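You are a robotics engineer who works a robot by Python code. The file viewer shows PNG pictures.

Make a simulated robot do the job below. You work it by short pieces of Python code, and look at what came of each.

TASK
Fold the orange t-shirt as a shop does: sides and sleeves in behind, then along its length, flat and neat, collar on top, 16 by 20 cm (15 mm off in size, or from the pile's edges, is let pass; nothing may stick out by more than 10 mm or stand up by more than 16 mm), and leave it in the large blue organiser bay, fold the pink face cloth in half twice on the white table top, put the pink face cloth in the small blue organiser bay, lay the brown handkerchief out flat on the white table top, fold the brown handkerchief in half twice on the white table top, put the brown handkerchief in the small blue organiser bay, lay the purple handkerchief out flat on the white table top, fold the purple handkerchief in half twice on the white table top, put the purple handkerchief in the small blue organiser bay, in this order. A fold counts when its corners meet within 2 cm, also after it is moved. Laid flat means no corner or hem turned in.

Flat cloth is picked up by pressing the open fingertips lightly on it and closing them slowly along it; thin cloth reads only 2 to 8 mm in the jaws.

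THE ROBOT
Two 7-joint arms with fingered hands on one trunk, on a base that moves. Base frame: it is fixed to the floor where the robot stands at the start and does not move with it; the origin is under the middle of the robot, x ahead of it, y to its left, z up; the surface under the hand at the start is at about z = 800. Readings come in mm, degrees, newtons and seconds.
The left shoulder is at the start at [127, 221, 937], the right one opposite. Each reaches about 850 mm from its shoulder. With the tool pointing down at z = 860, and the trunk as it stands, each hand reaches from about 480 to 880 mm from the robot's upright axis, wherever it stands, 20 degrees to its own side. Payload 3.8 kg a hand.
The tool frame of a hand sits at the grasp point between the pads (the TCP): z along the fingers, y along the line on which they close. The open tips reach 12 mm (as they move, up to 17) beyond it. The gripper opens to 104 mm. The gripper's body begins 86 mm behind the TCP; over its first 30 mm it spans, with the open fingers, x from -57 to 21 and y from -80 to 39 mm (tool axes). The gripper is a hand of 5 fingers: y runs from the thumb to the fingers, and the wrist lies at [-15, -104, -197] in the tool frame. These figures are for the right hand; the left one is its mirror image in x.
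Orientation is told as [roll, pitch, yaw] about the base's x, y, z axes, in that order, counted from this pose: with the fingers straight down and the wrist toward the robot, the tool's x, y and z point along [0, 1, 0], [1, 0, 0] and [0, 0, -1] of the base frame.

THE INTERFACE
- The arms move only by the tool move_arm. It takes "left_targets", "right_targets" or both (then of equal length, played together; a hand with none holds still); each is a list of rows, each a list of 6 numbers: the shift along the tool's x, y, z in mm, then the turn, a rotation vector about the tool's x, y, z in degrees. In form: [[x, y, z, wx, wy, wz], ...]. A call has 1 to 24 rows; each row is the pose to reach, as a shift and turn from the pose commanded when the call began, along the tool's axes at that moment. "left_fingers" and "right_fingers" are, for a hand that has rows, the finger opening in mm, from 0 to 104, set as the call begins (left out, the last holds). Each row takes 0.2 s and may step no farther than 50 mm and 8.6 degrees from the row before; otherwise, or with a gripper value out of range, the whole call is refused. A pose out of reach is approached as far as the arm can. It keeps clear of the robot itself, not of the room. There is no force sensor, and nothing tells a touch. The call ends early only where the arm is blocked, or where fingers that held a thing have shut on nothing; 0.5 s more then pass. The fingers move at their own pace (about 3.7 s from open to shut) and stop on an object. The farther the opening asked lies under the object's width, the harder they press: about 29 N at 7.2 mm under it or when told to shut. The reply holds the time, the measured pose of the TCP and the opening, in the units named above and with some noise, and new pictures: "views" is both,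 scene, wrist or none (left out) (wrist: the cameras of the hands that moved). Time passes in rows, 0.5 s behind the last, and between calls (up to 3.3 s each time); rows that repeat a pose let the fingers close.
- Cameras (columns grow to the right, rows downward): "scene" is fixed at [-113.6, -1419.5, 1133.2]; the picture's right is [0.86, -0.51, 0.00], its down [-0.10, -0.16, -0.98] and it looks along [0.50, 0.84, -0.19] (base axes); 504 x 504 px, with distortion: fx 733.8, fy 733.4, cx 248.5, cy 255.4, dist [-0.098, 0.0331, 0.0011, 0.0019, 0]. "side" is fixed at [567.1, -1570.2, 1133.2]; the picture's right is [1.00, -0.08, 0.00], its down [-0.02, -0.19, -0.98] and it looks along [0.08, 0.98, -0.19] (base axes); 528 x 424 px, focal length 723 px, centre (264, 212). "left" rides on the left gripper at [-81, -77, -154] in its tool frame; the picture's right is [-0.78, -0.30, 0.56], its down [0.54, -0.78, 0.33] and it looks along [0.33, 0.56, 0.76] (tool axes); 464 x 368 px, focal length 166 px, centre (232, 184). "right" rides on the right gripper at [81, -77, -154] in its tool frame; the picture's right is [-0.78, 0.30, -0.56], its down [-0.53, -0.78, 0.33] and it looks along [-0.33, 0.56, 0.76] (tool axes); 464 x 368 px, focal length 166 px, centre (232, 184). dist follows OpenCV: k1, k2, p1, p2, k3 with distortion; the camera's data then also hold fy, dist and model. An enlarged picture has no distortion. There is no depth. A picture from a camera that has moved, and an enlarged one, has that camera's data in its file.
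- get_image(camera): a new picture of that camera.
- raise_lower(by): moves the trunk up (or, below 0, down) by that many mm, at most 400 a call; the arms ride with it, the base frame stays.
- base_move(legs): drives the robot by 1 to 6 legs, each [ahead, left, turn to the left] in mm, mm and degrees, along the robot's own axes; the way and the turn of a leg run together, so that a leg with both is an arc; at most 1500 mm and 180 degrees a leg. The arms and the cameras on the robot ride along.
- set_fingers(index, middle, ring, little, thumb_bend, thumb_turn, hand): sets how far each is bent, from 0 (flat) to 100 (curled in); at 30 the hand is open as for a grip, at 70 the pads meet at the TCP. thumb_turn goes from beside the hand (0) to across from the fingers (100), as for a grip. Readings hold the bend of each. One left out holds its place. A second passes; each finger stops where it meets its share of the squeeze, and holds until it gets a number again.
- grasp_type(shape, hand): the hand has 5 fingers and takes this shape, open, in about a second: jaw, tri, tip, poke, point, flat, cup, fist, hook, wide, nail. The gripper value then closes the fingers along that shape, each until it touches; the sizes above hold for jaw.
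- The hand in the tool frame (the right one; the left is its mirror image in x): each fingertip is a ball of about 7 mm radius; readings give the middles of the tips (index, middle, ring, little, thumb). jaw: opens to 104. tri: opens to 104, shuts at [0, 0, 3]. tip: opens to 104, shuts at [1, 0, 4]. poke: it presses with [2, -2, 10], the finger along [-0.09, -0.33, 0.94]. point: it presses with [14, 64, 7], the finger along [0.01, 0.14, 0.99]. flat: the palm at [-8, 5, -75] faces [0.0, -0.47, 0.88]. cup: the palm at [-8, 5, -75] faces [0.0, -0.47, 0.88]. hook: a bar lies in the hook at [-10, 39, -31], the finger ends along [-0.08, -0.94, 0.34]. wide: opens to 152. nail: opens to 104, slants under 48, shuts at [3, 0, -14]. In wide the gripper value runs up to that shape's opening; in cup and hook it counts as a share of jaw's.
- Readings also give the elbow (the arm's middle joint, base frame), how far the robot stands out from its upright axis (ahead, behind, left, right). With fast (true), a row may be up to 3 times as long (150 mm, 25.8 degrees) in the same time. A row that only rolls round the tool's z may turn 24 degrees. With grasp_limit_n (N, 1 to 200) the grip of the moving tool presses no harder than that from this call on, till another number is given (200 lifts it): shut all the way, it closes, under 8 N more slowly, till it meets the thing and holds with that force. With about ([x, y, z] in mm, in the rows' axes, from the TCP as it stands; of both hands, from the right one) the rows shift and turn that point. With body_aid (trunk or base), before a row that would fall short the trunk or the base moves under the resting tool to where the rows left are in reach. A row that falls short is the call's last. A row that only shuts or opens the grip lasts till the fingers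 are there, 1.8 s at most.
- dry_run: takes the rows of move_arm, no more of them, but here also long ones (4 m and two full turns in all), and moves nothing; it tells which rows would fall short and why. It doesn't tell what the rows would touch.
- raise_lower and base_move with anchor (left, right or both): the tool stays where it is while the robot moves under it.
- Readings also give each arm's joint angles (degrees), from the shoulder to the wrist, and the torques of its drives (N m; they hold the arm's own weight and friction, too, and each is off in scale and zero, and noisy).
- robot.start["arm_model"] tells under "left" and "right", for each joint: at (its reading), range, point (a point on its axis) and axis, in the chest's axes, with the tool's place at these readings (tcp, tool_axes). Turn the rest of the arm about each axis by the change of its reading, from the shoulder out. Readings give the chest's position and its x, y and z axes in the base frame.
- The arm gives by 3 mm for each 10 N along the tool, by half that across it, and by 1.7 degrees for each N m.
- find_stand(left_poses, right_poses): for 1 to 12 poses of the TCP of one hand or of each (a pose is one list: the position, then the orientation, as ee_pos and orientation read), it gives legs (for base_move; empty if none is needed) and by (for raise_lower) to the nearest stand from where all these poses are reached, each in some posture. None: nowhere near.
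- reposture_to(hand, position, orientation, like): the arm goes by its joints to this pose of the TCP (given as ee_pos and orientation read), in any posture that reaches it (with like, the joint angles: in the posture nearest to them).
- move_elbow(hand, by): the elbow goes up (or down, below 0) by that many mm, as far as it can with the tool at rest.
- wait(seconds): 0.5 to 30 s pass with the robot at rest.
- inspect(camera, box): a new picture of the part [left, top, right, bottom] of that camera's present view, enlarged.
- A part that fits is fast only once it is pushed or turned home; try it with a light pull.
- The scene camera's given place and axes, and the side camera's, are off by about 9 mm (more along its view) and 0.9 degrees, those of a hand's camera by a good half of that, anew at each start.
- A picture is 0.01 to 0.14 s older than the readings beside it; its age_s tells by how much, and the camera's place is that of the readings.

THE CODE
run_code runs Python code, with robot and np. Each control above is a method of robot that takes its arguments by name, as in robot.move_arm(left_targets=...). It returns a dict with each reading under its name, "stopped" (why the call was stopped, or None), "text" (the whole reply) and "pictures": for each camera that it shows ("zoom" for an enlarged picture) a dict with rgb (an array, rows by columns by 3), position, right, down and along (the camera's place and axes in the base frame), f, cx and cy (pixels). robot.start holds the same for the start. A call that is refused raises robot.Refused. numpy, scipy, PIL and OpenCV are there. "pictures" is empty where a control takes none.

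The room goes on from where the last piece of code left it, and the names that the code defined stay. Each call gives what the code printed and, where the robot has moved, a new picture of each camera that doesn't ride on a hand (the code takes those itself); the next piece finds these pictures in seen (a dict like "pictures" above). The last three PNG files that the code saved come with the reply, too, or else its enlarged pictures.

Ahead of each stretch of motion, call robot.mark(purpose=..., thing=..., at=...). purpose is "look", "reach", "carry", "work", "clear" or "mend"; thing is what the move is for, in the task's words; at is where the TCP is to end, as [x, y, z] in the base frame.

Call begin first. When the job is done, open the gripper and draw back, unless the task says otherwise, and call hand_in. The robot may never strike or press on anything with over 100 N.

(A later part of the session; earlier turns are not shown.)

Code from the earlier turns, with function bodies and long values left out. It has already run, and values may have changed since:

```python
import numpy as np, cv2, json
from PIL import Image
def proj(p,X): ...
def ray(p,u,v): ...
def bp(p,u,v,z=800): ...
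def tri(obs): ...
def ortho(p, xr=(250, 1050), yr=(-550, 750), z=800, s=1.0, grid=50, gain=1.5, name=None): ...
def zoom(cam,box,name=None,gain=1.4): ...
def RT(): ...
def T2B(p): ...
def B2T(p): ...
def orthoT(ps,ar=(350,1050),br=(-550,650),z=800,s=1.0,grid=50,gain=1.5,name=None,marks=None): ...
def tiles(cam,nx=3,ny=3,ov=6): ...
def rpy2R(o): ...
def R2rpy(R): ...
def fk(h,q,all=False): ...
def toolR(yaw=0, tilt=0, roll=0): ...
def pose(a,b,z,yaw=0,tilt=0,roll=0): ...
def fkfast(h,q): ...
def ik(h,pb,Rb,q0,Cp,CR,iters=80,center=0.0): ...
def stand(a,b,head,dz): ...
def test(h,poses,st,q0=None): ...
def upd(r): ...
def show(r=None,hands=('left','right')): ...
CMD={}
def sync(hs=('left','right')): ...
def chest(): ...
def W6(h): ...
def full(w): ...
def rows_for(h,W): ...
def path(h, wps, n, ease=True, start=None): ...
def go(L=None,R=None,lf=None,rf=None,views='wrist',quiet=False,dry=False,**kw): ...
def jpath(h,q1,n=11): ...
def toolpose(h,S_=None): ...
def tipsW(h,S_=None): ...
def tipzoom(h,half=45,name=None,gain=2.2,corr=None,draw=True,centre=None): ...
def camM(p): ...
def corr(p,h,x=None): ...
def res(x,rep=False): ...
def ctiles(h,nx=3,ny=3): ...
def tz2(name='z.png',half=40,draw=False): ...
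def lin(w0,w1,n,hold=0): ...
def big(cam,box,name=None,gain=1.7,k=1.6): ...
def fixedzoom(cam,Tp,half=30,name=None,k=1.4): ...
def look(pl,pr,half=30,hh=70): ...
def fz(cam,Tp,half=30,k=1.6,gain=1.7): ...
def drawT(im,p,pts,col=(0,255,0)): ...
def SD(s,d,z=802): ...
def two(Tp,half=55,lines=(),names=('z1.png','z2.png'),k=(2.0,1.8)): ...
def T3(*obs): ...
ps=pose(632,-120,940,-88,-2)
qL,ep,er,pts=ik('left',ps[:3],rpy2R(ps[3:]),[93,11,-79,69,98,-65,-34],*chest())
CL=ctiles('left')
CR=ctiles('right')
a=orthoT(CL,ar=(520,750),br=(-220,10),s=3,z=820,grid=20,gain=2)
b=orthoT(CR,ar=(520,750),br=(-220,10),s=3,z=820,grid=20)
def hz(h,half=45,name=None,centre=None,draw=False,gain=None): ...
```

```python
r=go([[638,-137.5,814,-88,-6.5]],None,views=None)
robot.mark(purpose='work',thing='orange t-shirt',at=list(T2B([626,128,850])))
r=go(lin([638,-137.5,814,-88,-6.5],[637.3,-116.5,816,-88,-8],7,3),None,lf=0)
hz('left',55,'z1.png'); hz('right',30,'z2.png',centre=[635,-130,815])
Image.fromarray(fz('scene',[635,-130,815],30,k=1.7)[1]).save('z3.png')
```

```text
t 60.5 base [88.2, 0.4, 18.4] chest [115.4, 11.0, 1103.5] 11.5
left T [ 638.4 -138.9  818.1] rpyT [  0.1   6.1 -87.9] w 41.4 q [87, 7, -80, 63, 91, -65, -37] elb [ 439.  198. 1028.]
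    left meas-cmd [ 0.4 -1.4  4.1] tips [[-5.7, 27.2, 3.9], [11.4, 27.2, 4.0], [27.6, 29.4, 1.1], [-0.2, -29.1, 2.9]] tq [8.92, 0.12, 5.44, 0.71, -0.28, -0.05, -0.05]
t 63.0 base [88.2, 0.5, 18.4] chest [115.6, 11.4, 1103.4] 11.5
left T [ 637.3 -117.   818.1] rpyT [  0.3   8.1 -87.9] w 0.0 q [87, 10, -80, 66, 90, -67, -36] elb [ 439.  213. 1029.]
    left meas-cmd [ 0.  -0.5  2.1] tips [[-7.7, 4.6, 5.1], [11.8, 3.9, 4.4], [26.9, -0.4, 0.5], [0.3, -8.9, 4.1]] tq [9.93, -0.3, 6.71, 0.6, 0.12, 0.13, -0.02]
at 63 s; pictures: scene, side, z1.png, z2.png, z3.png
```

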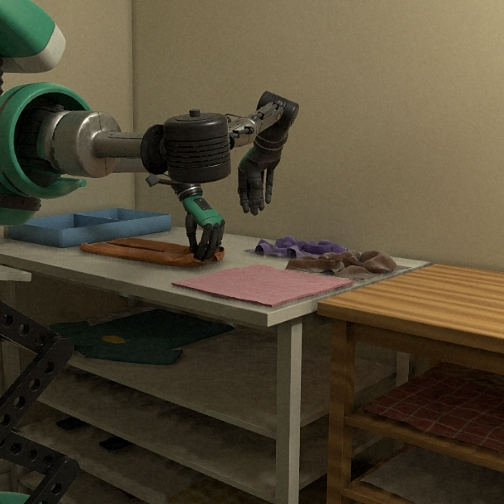

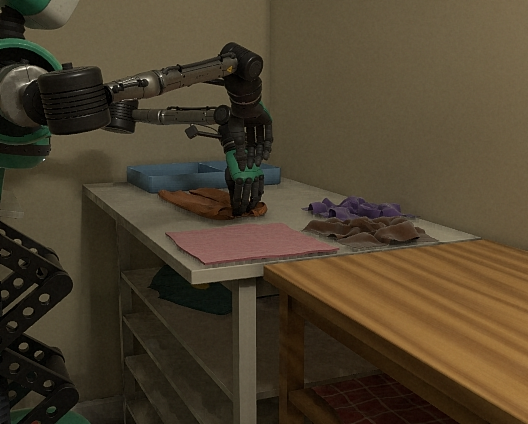

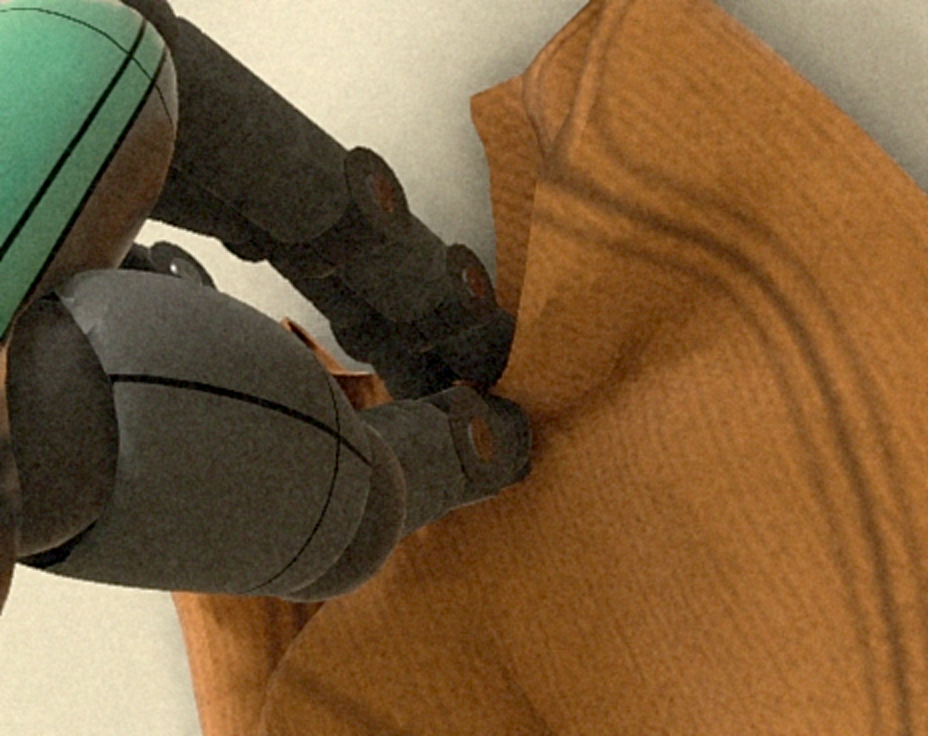

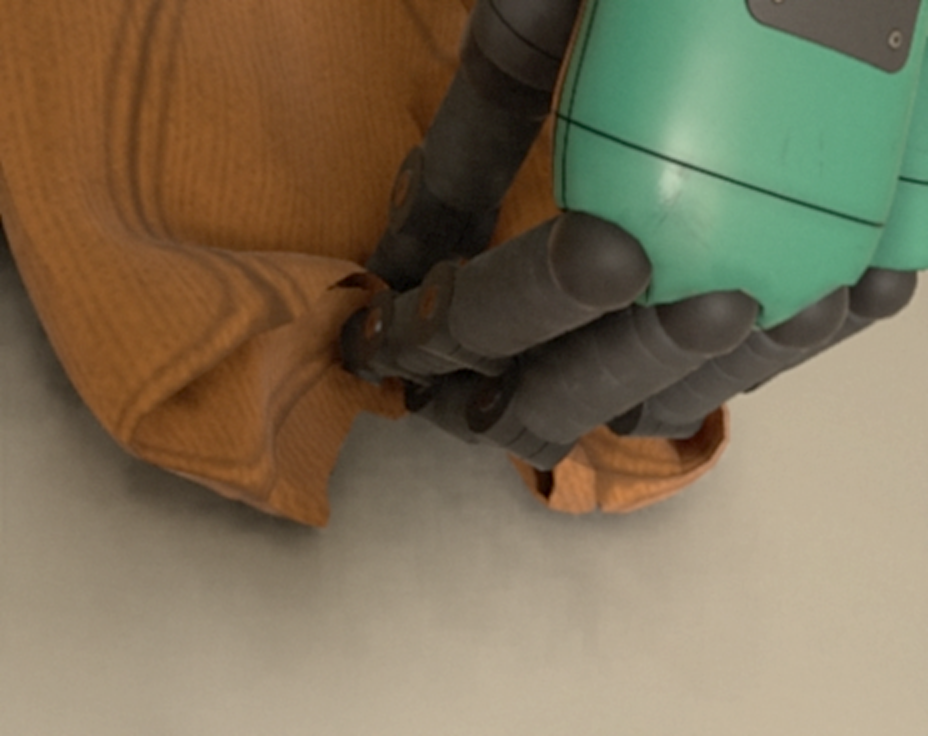

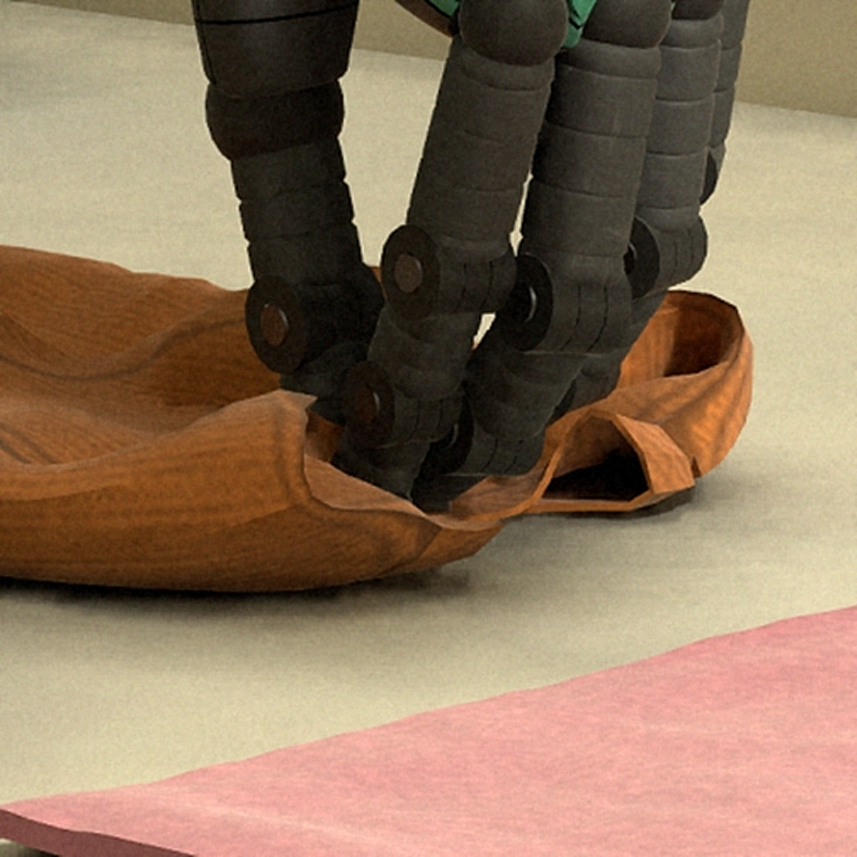

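```python
r=go(path('left',[[636.5,-98,866,-88,0],[634.5,-45,908,-88,11],[632.5,15,920,-88,22]],11),None)
hz('right',60,'z3.png',centre=[635,20,850])
two([630,30,850],50,[[SD(200,80),SD(0,80),SD(0,-80),SD(200,-80),SD(200,80)]]);
```

```text
t 66.0 base [88.2, 0.5, 18.4] chest [116.0, 11.5, 1104.0] 11.5
left T [633.   15.6 919.6] rpyT [  0.  -21.8 -87.9] w 0.0 q [75, 41, -58, 88, 115, -64, -55] elb [ 373.  367. 1005.]
    left meas-cmd [ 0.5  0.6 -0.4] tips [[-7.7, 4.6, 5.1], [6.2, 4.0, 5.3], [26.9, -0.4, 0.5], [-1.7, -7.7, 3.3]] tq [10.06, 0.77, 9.81, 1.34, 1.25, 0.41, 0.0]
at 66 s; pictures: scene, side, z3.png, z1.png, z2.png
```

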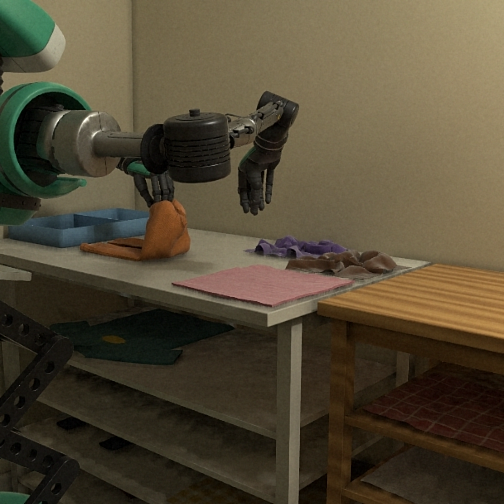

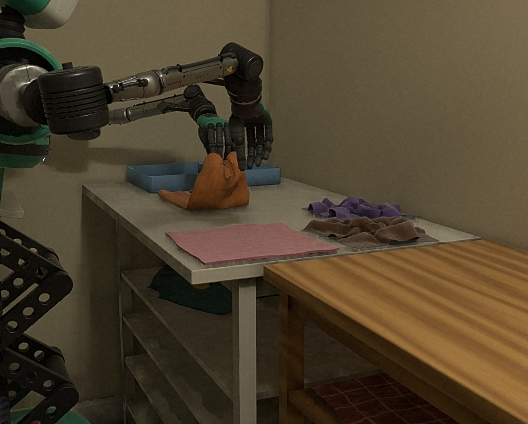

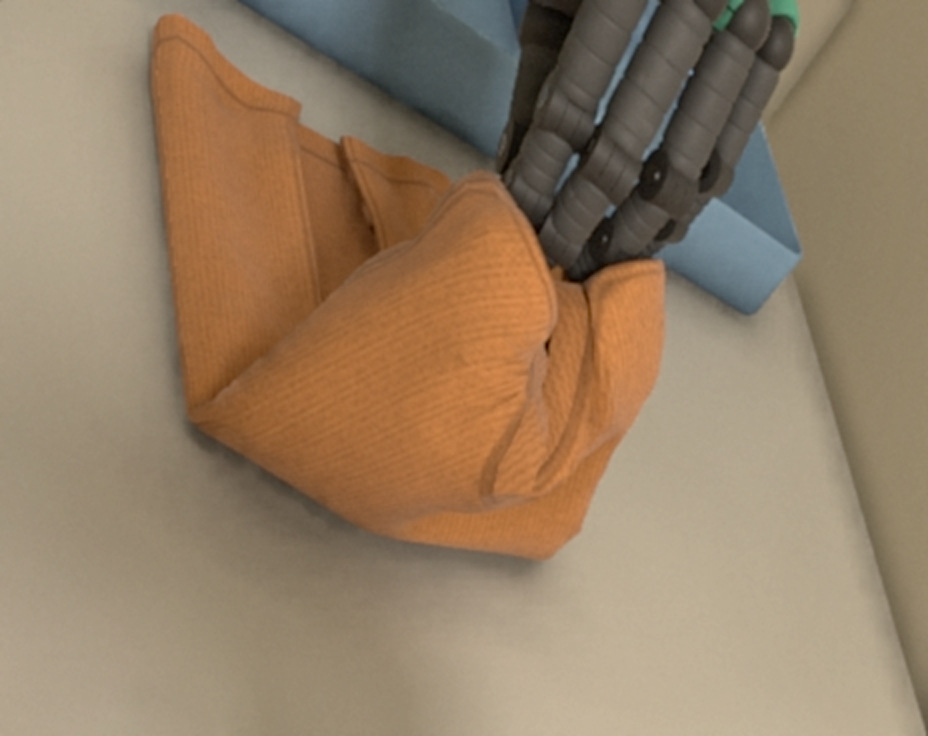

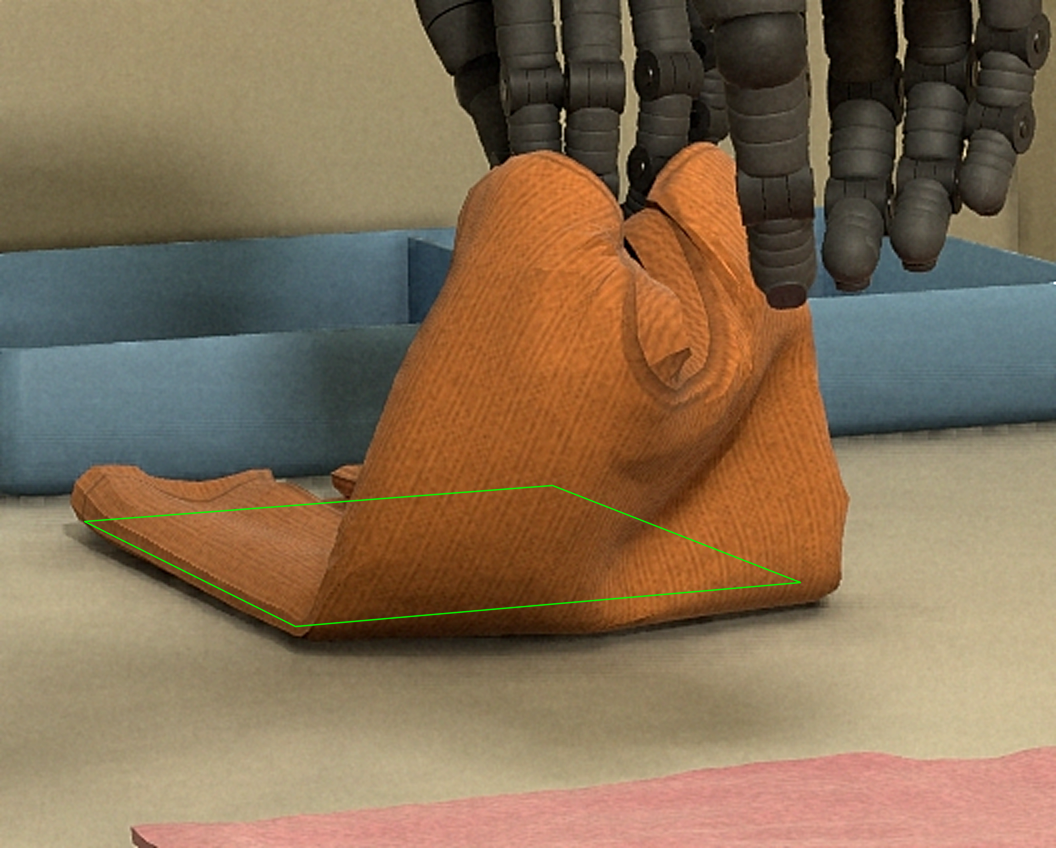

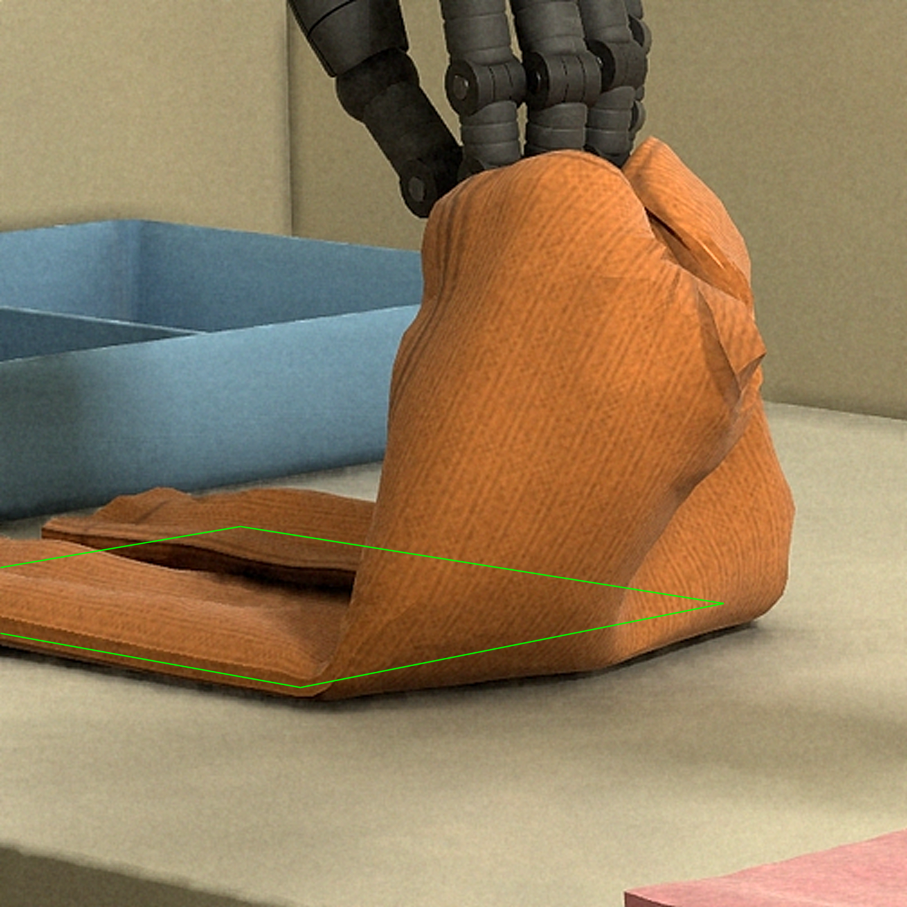

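```python
Lp=path('left',[[630,80,898,-88,32],[628,126,853,-88,39]],10)
r=go(Lp,None)
hz('right',45,'z3.png',centre=[635,100,830])
BOX=[[SD(190,80),SD(0,80),SD(0,-80),SD(190,-80),SD(190,80)],[SD(0,-80),SD(0,-80,845)],[SD(190,-80),SD(190,-80,845)],[SD(190,80),SD(190,80,845)]]
two([630,100,830],42,BOX);
```

```text
t 68.9 base [88.2, 0.5, 18.4] chest [115.9, 11.5, 1104.2] 11.5
left T [628.3 126.  853.2] rpyT [  0. -39. -88.] w 0.0 q [55, 48, -44, 76, 136, -72, -86] elb [314. 398. 959.]
    left meas-cmd [0.3 0.  0.2] tips [[-7.7, 4.6, 5.1], [5.4, 4.9, 4.9], [26.9, -0.4, 0.5], [-1.7, -7.7, 3.3]] tq [9.59, 3.82, 8.38, 2.41, 1.51, 0.07, 0.06]
at 69 s; pictures: scene, side, z3.png, z1.png, z2.png
```

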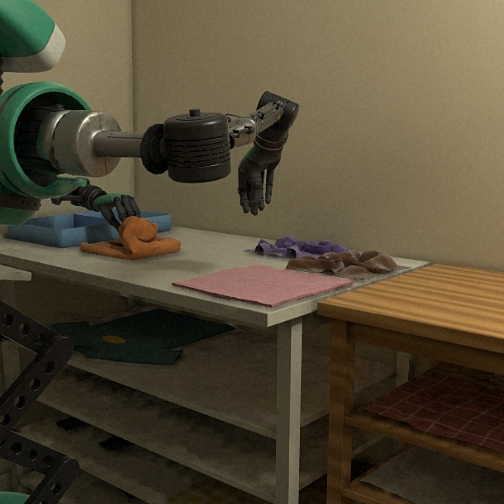

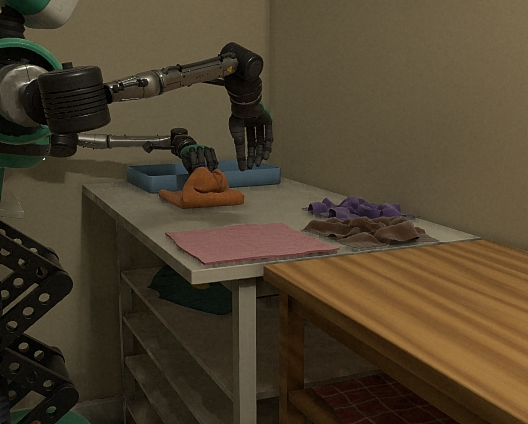

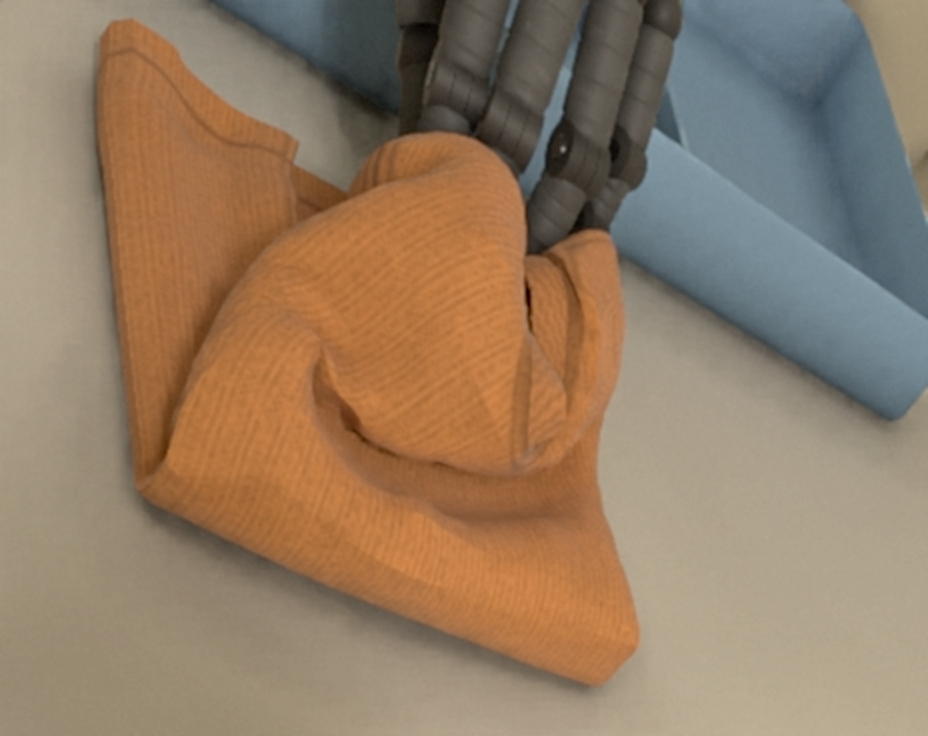

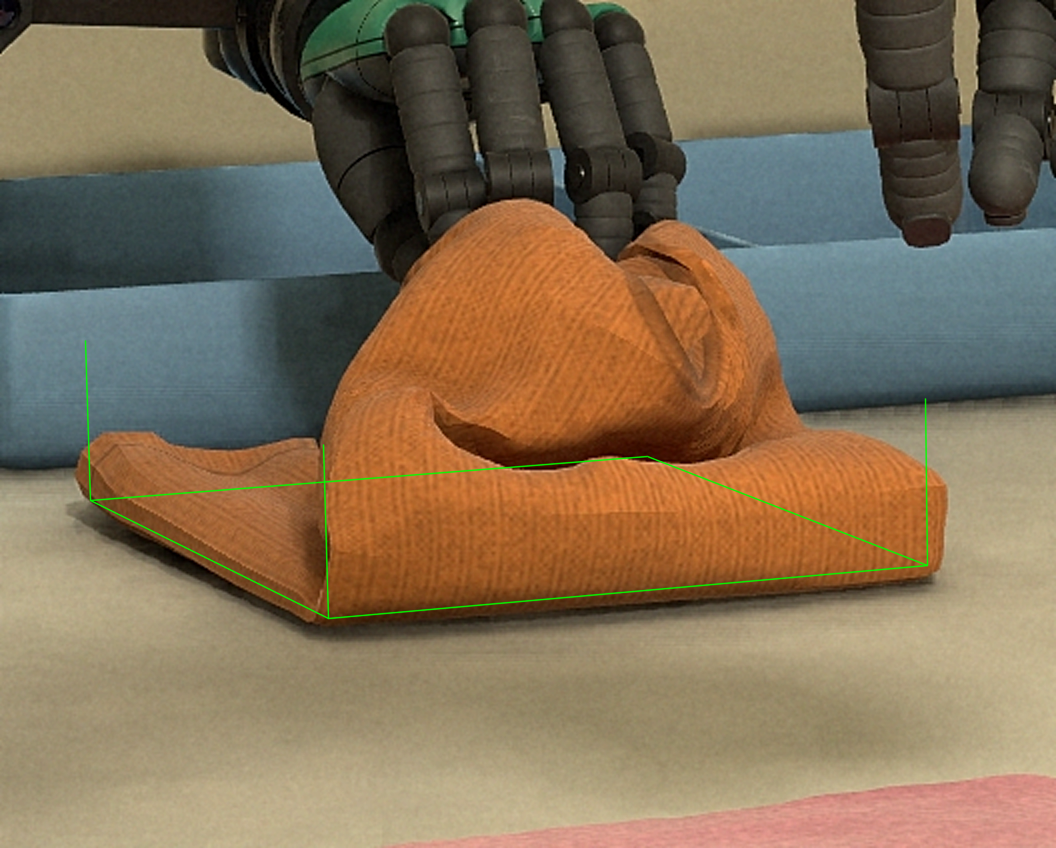

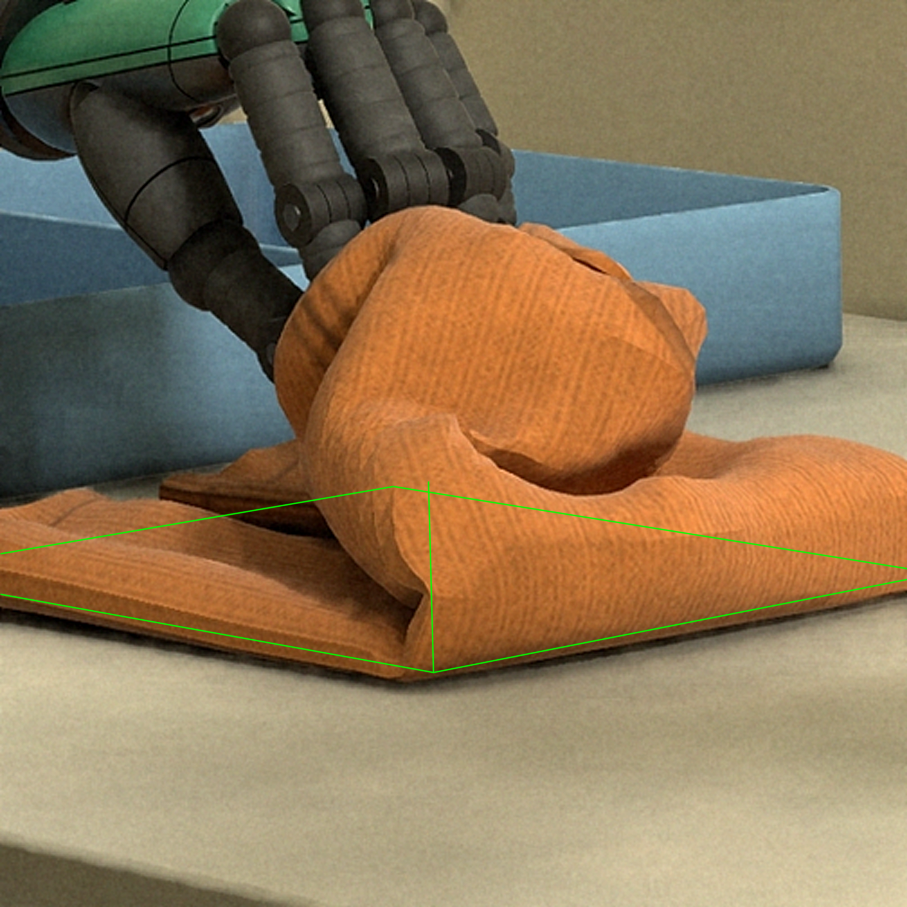

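```python
r=go([[628,130,848,-88,40],[628,133,843,-88,41]],None,views=None,quiet=True)
robot.mark(purpose='clear',thing='orange t-shirt',at=list(T2B([627,215,900])))
Lp=[[628,135,846,-88,41],[628,138,849,-88,41],[628,143,851,-88,40]]+list(path('left',[[627.5,175,854,-88,36],[627,205,868,-88,28],[627,215,905,-88,15]],9,start=[628,143,851,-88,40]))
r=go(Lp,None,lf=26)
hz('right',45,'z3.png',centre=[635,100,830])
two([630,100,830],42,BOX);
```

```text
t 72.7 base [88.2, 0.5, 18.4] chest [116.1, 11.2, 1103.8] 11.6
left T [627.  215.3 904.4] rpyT [  0.1 -14.9 -87.9] w 26.9 q [71, 58, -50, 80, 121, -82, -71] elb [ 315.  428. 1023.]
    left meas-cmd [-0.   0.3 -0.6] tips [[-5.2, 19.4, 4.0], [10.6, 20.2, 4.3], [28.4, 20.7, 0.1], [-0.2, -20.9, 2.4]] tq [9.03, 3.63, 9.76, 1.64, 1.49, 0.28, -0.02]
at 73 s; pictures: scene, side, z3.png, z1.png, z2.png
```

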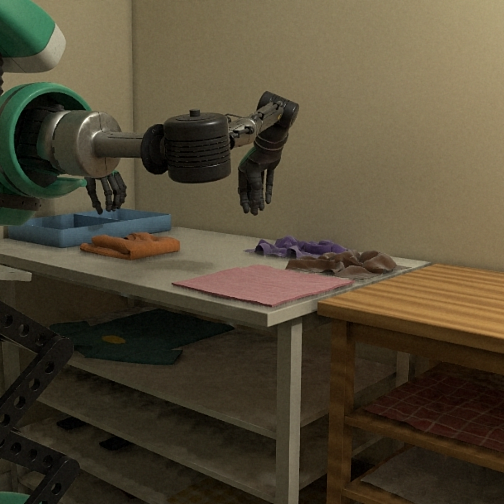

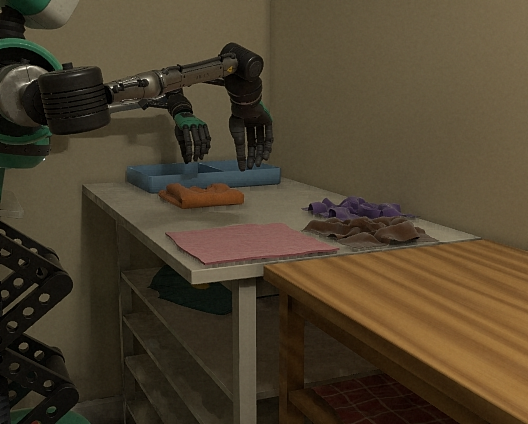

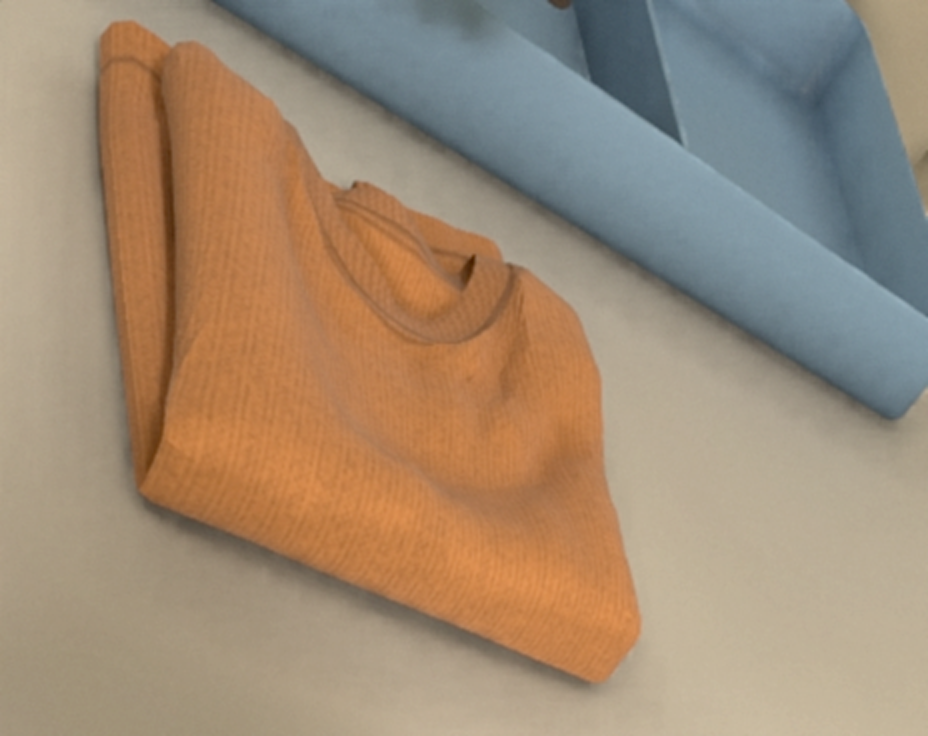

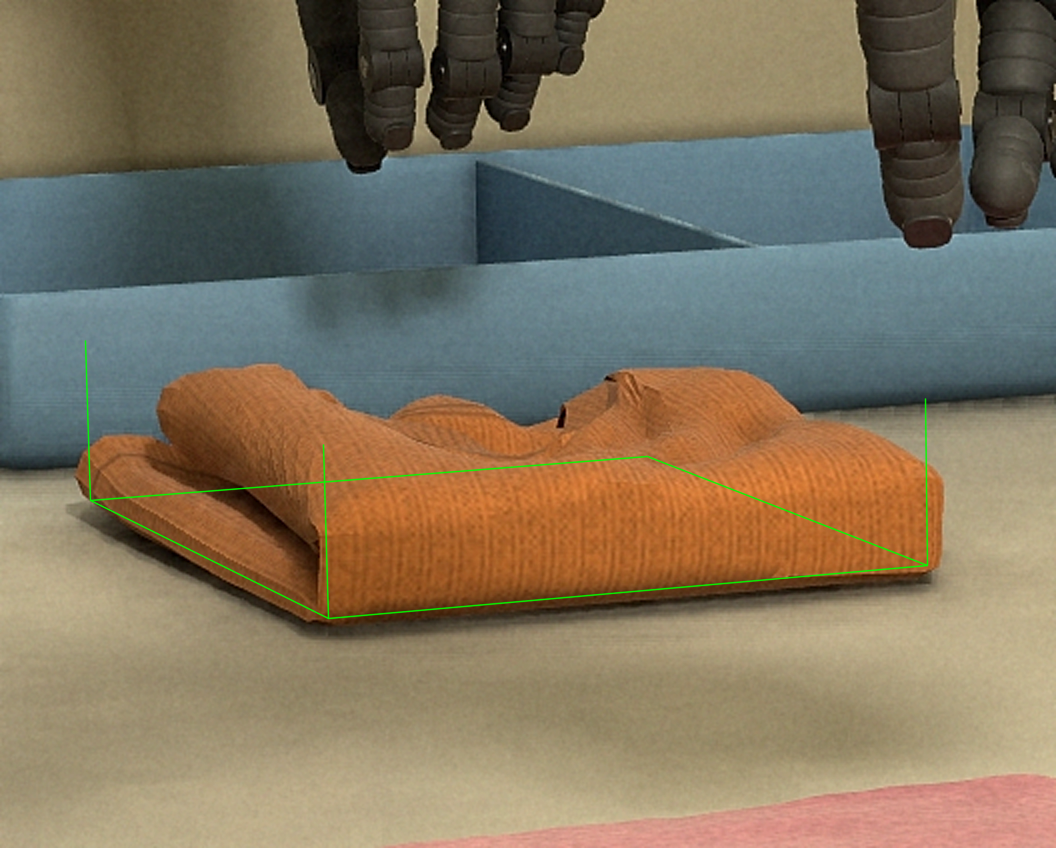

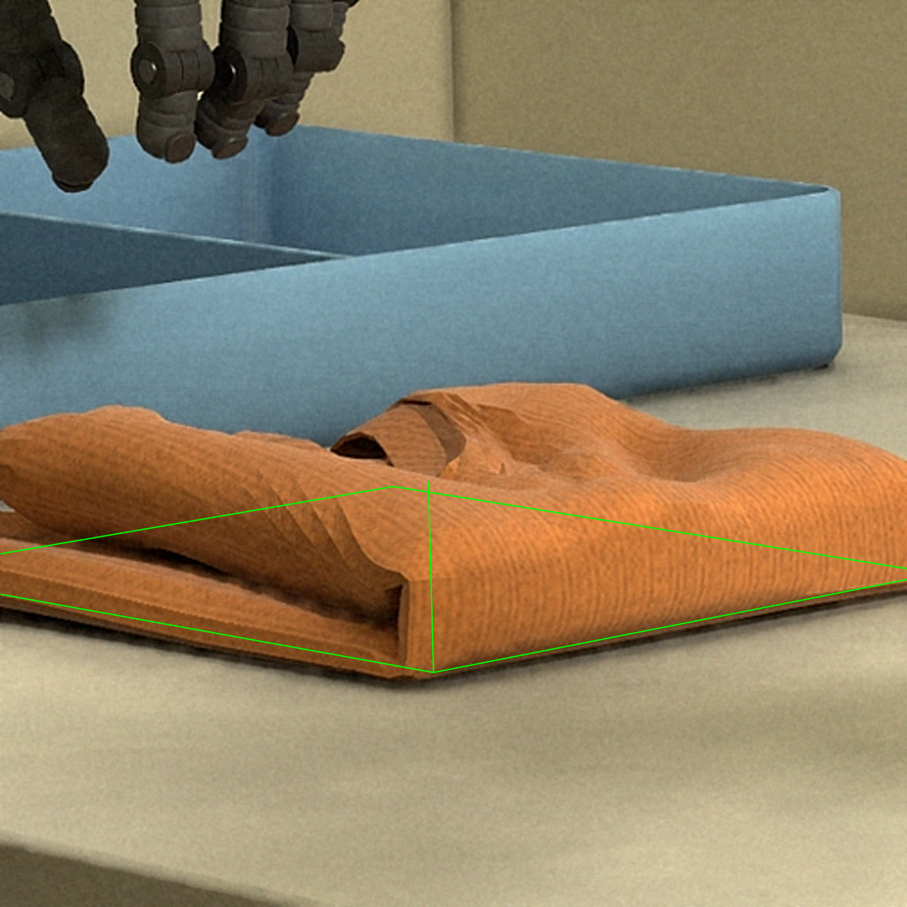

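```python
CL=ctiles('left'); CR=ctiles('right')
a=orthoT(CL,ar=(510,740),br=(0,230),s=3,z=812,grid=20,gain=2); b=orthoT(CL,ar=(510,740),br=(0,230),s=3,z=835,grid=20,gain=2)
Image.fromarray(np.hstack([a,b])).save('z1.png')
zl,_=hz('left',62,'z2.png',centre=[625,150,825])
a=orthoT(CR,ar=(510,740),br=(0,230),s=3,z=812,grid=20); b=orthoT(CR,ar=(510,740),br=(0,230),s=3,z=835,grid=20)
Image.fromarray(np.hstack([a,b])).save('z3.png')
print(B2T(zl['position']),B2T(CR[0]['position']))
```

```text
[ 542.27488091  324.14225006 1034.54796077] [ 449.92601586 -366.63508042 1107.80800267]
at 73 s; pictures: z1.png, z2.png, z3.png
```

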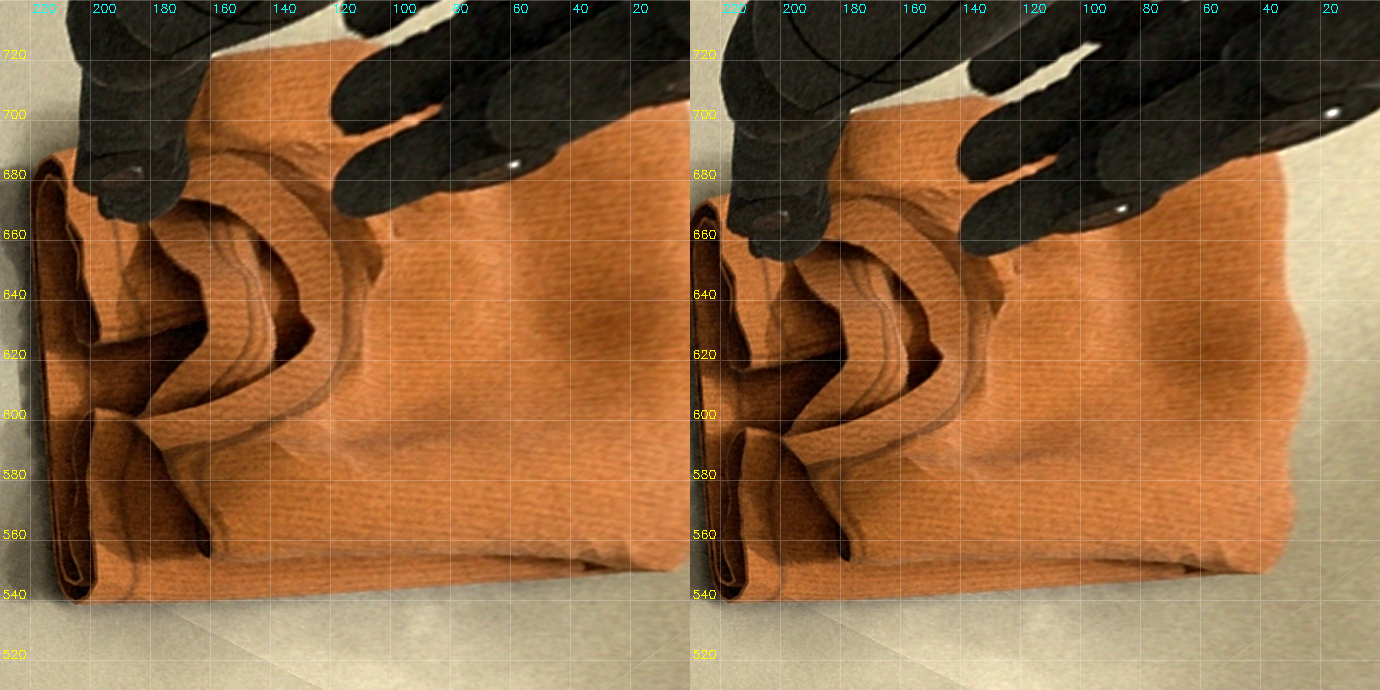

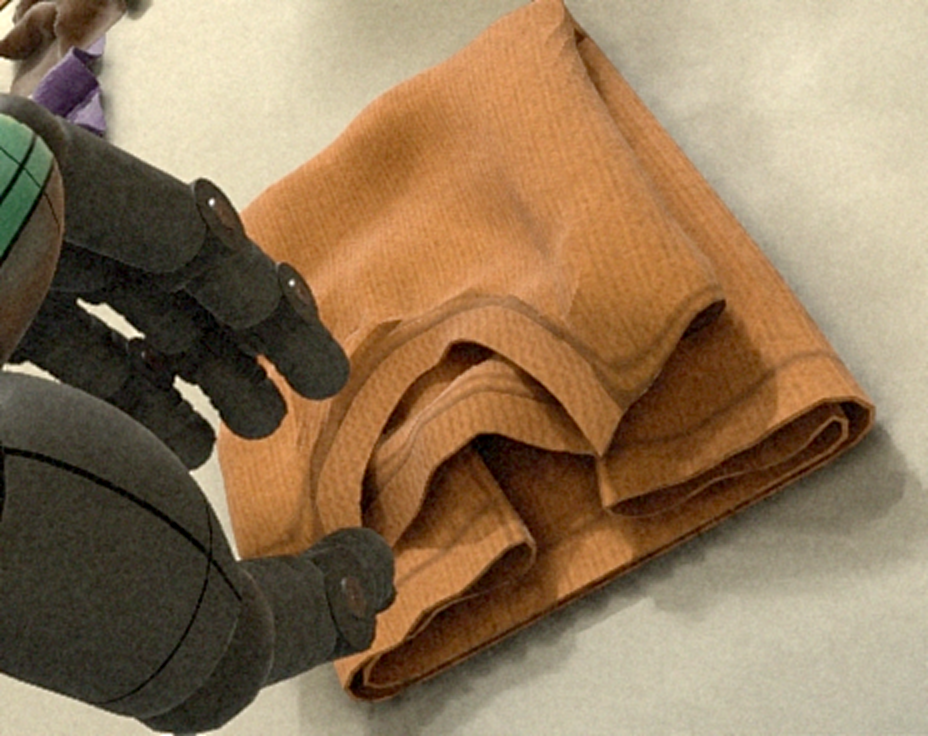

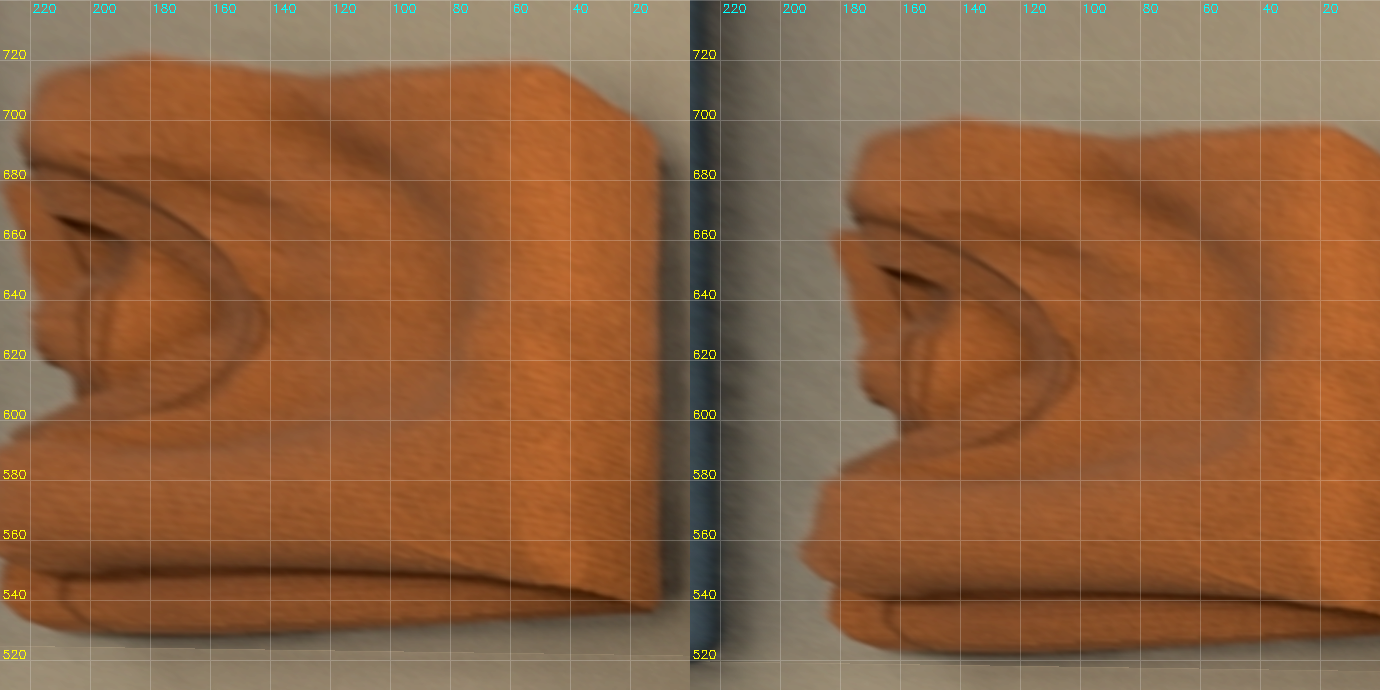

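```python
robot.mark(purpose='mend',thing='orange t-shirt',at=list(T2B([621,153,833])))
r=go(path('left',[[623,200,860,-88,30],[621,182,836,-88,35],[621,153,832,-88,35]],10),None)
hz('left',45,'z1.png'); hz('right',25,'z2.png',centre=[625,150,830])
Image.fromarray(fz('scene',[625,160,830],30,k=1.7)[1]).save('z3.png')
```

```text
t 75.0 base [88.2, 0.5, 18.4] chest [115.8, 11.3, 1104.1] 11.5
left T [621.1 152.6 831.6] rpyT [  0.1 -34.9 -88.3] w 26.9 q [55, 51, -47, 76, 135, -74, -88] elb [306. 407. 966.]
    left meas-cmd [ 0.1 -0.4 -0.4] tips [[-5.2, 19.4, 4.0], [10.6, 20.2, 4.3], [28.4, 20.7, 0.1], [-0.2, -20.9, 2.4]] tq [8.4, 4.99, 8.85, 2.28, 1.65, 0.04, 0.04]
at 76 s; pictures: scene, side, z1.png, z2.png, z3.png
```

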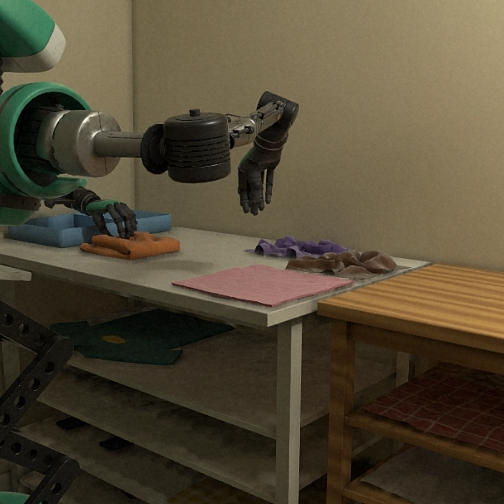

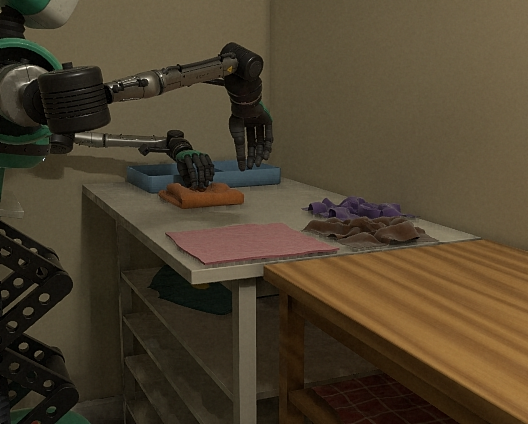

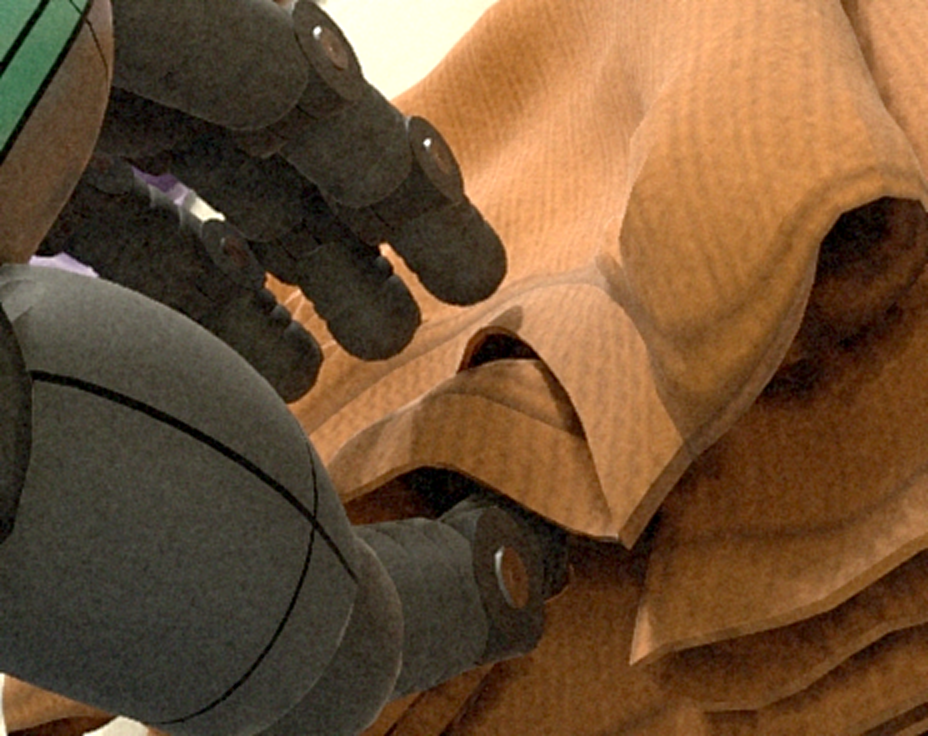

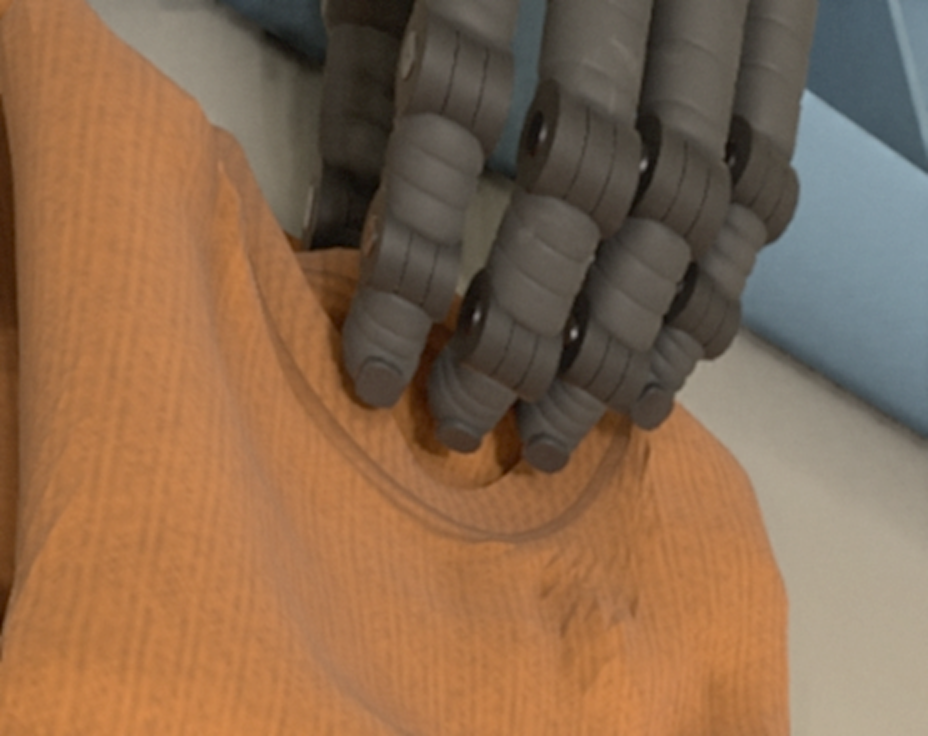

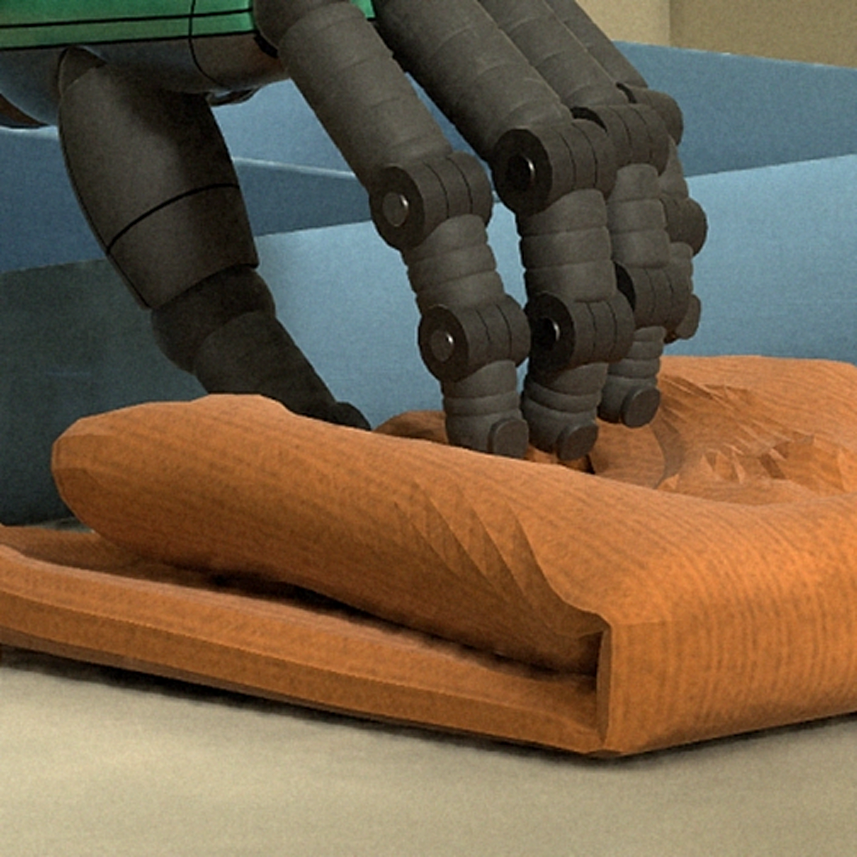

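```python
Lp=lin([621,153,832,-88,35],[621,156,833,-88,35],5,1)+list(path('left',[[616,168,838,-88,35],[611,181,838,-88,35]],7,start=[621,156,833,-88,35]))
r=go(Lp,None,lf=0)
hz('left',62,'z1.png'); hz('right',35,'z2.png',centre=[625,110,830])
z,im=fz('side',[630,100,830],42,k=2.0)
for l in BOX: drawT(im,z,l)
Image.fromarray(im).save('z3.png')
```

```text
t 80.0 base [88.2, 0.5, 18.4] chest [115.7, 11.4, 1104.0] 11.5
left T [610.9 180.2 837.1] rpyT [  0.1 -35.  -88.3] w 0.0 q [53, 55, -45, 76, 137, -76, -89] elb [294. 419. 972.]
    left meas-cmd [-0.1 -0.8 -0.9] tips [[-5.9, 0.4, 3.2], [9.3, 2.2, 3.2], [28.1, 0.1, 0.7], [1.2, -9.1, 2.4]] tq [8.28, 5.59, 9.06, 2.06, 1.66, 0.06, 0.0]
at 80 s; pictures: scene, side, z1.png, z2.png, z3.png
```

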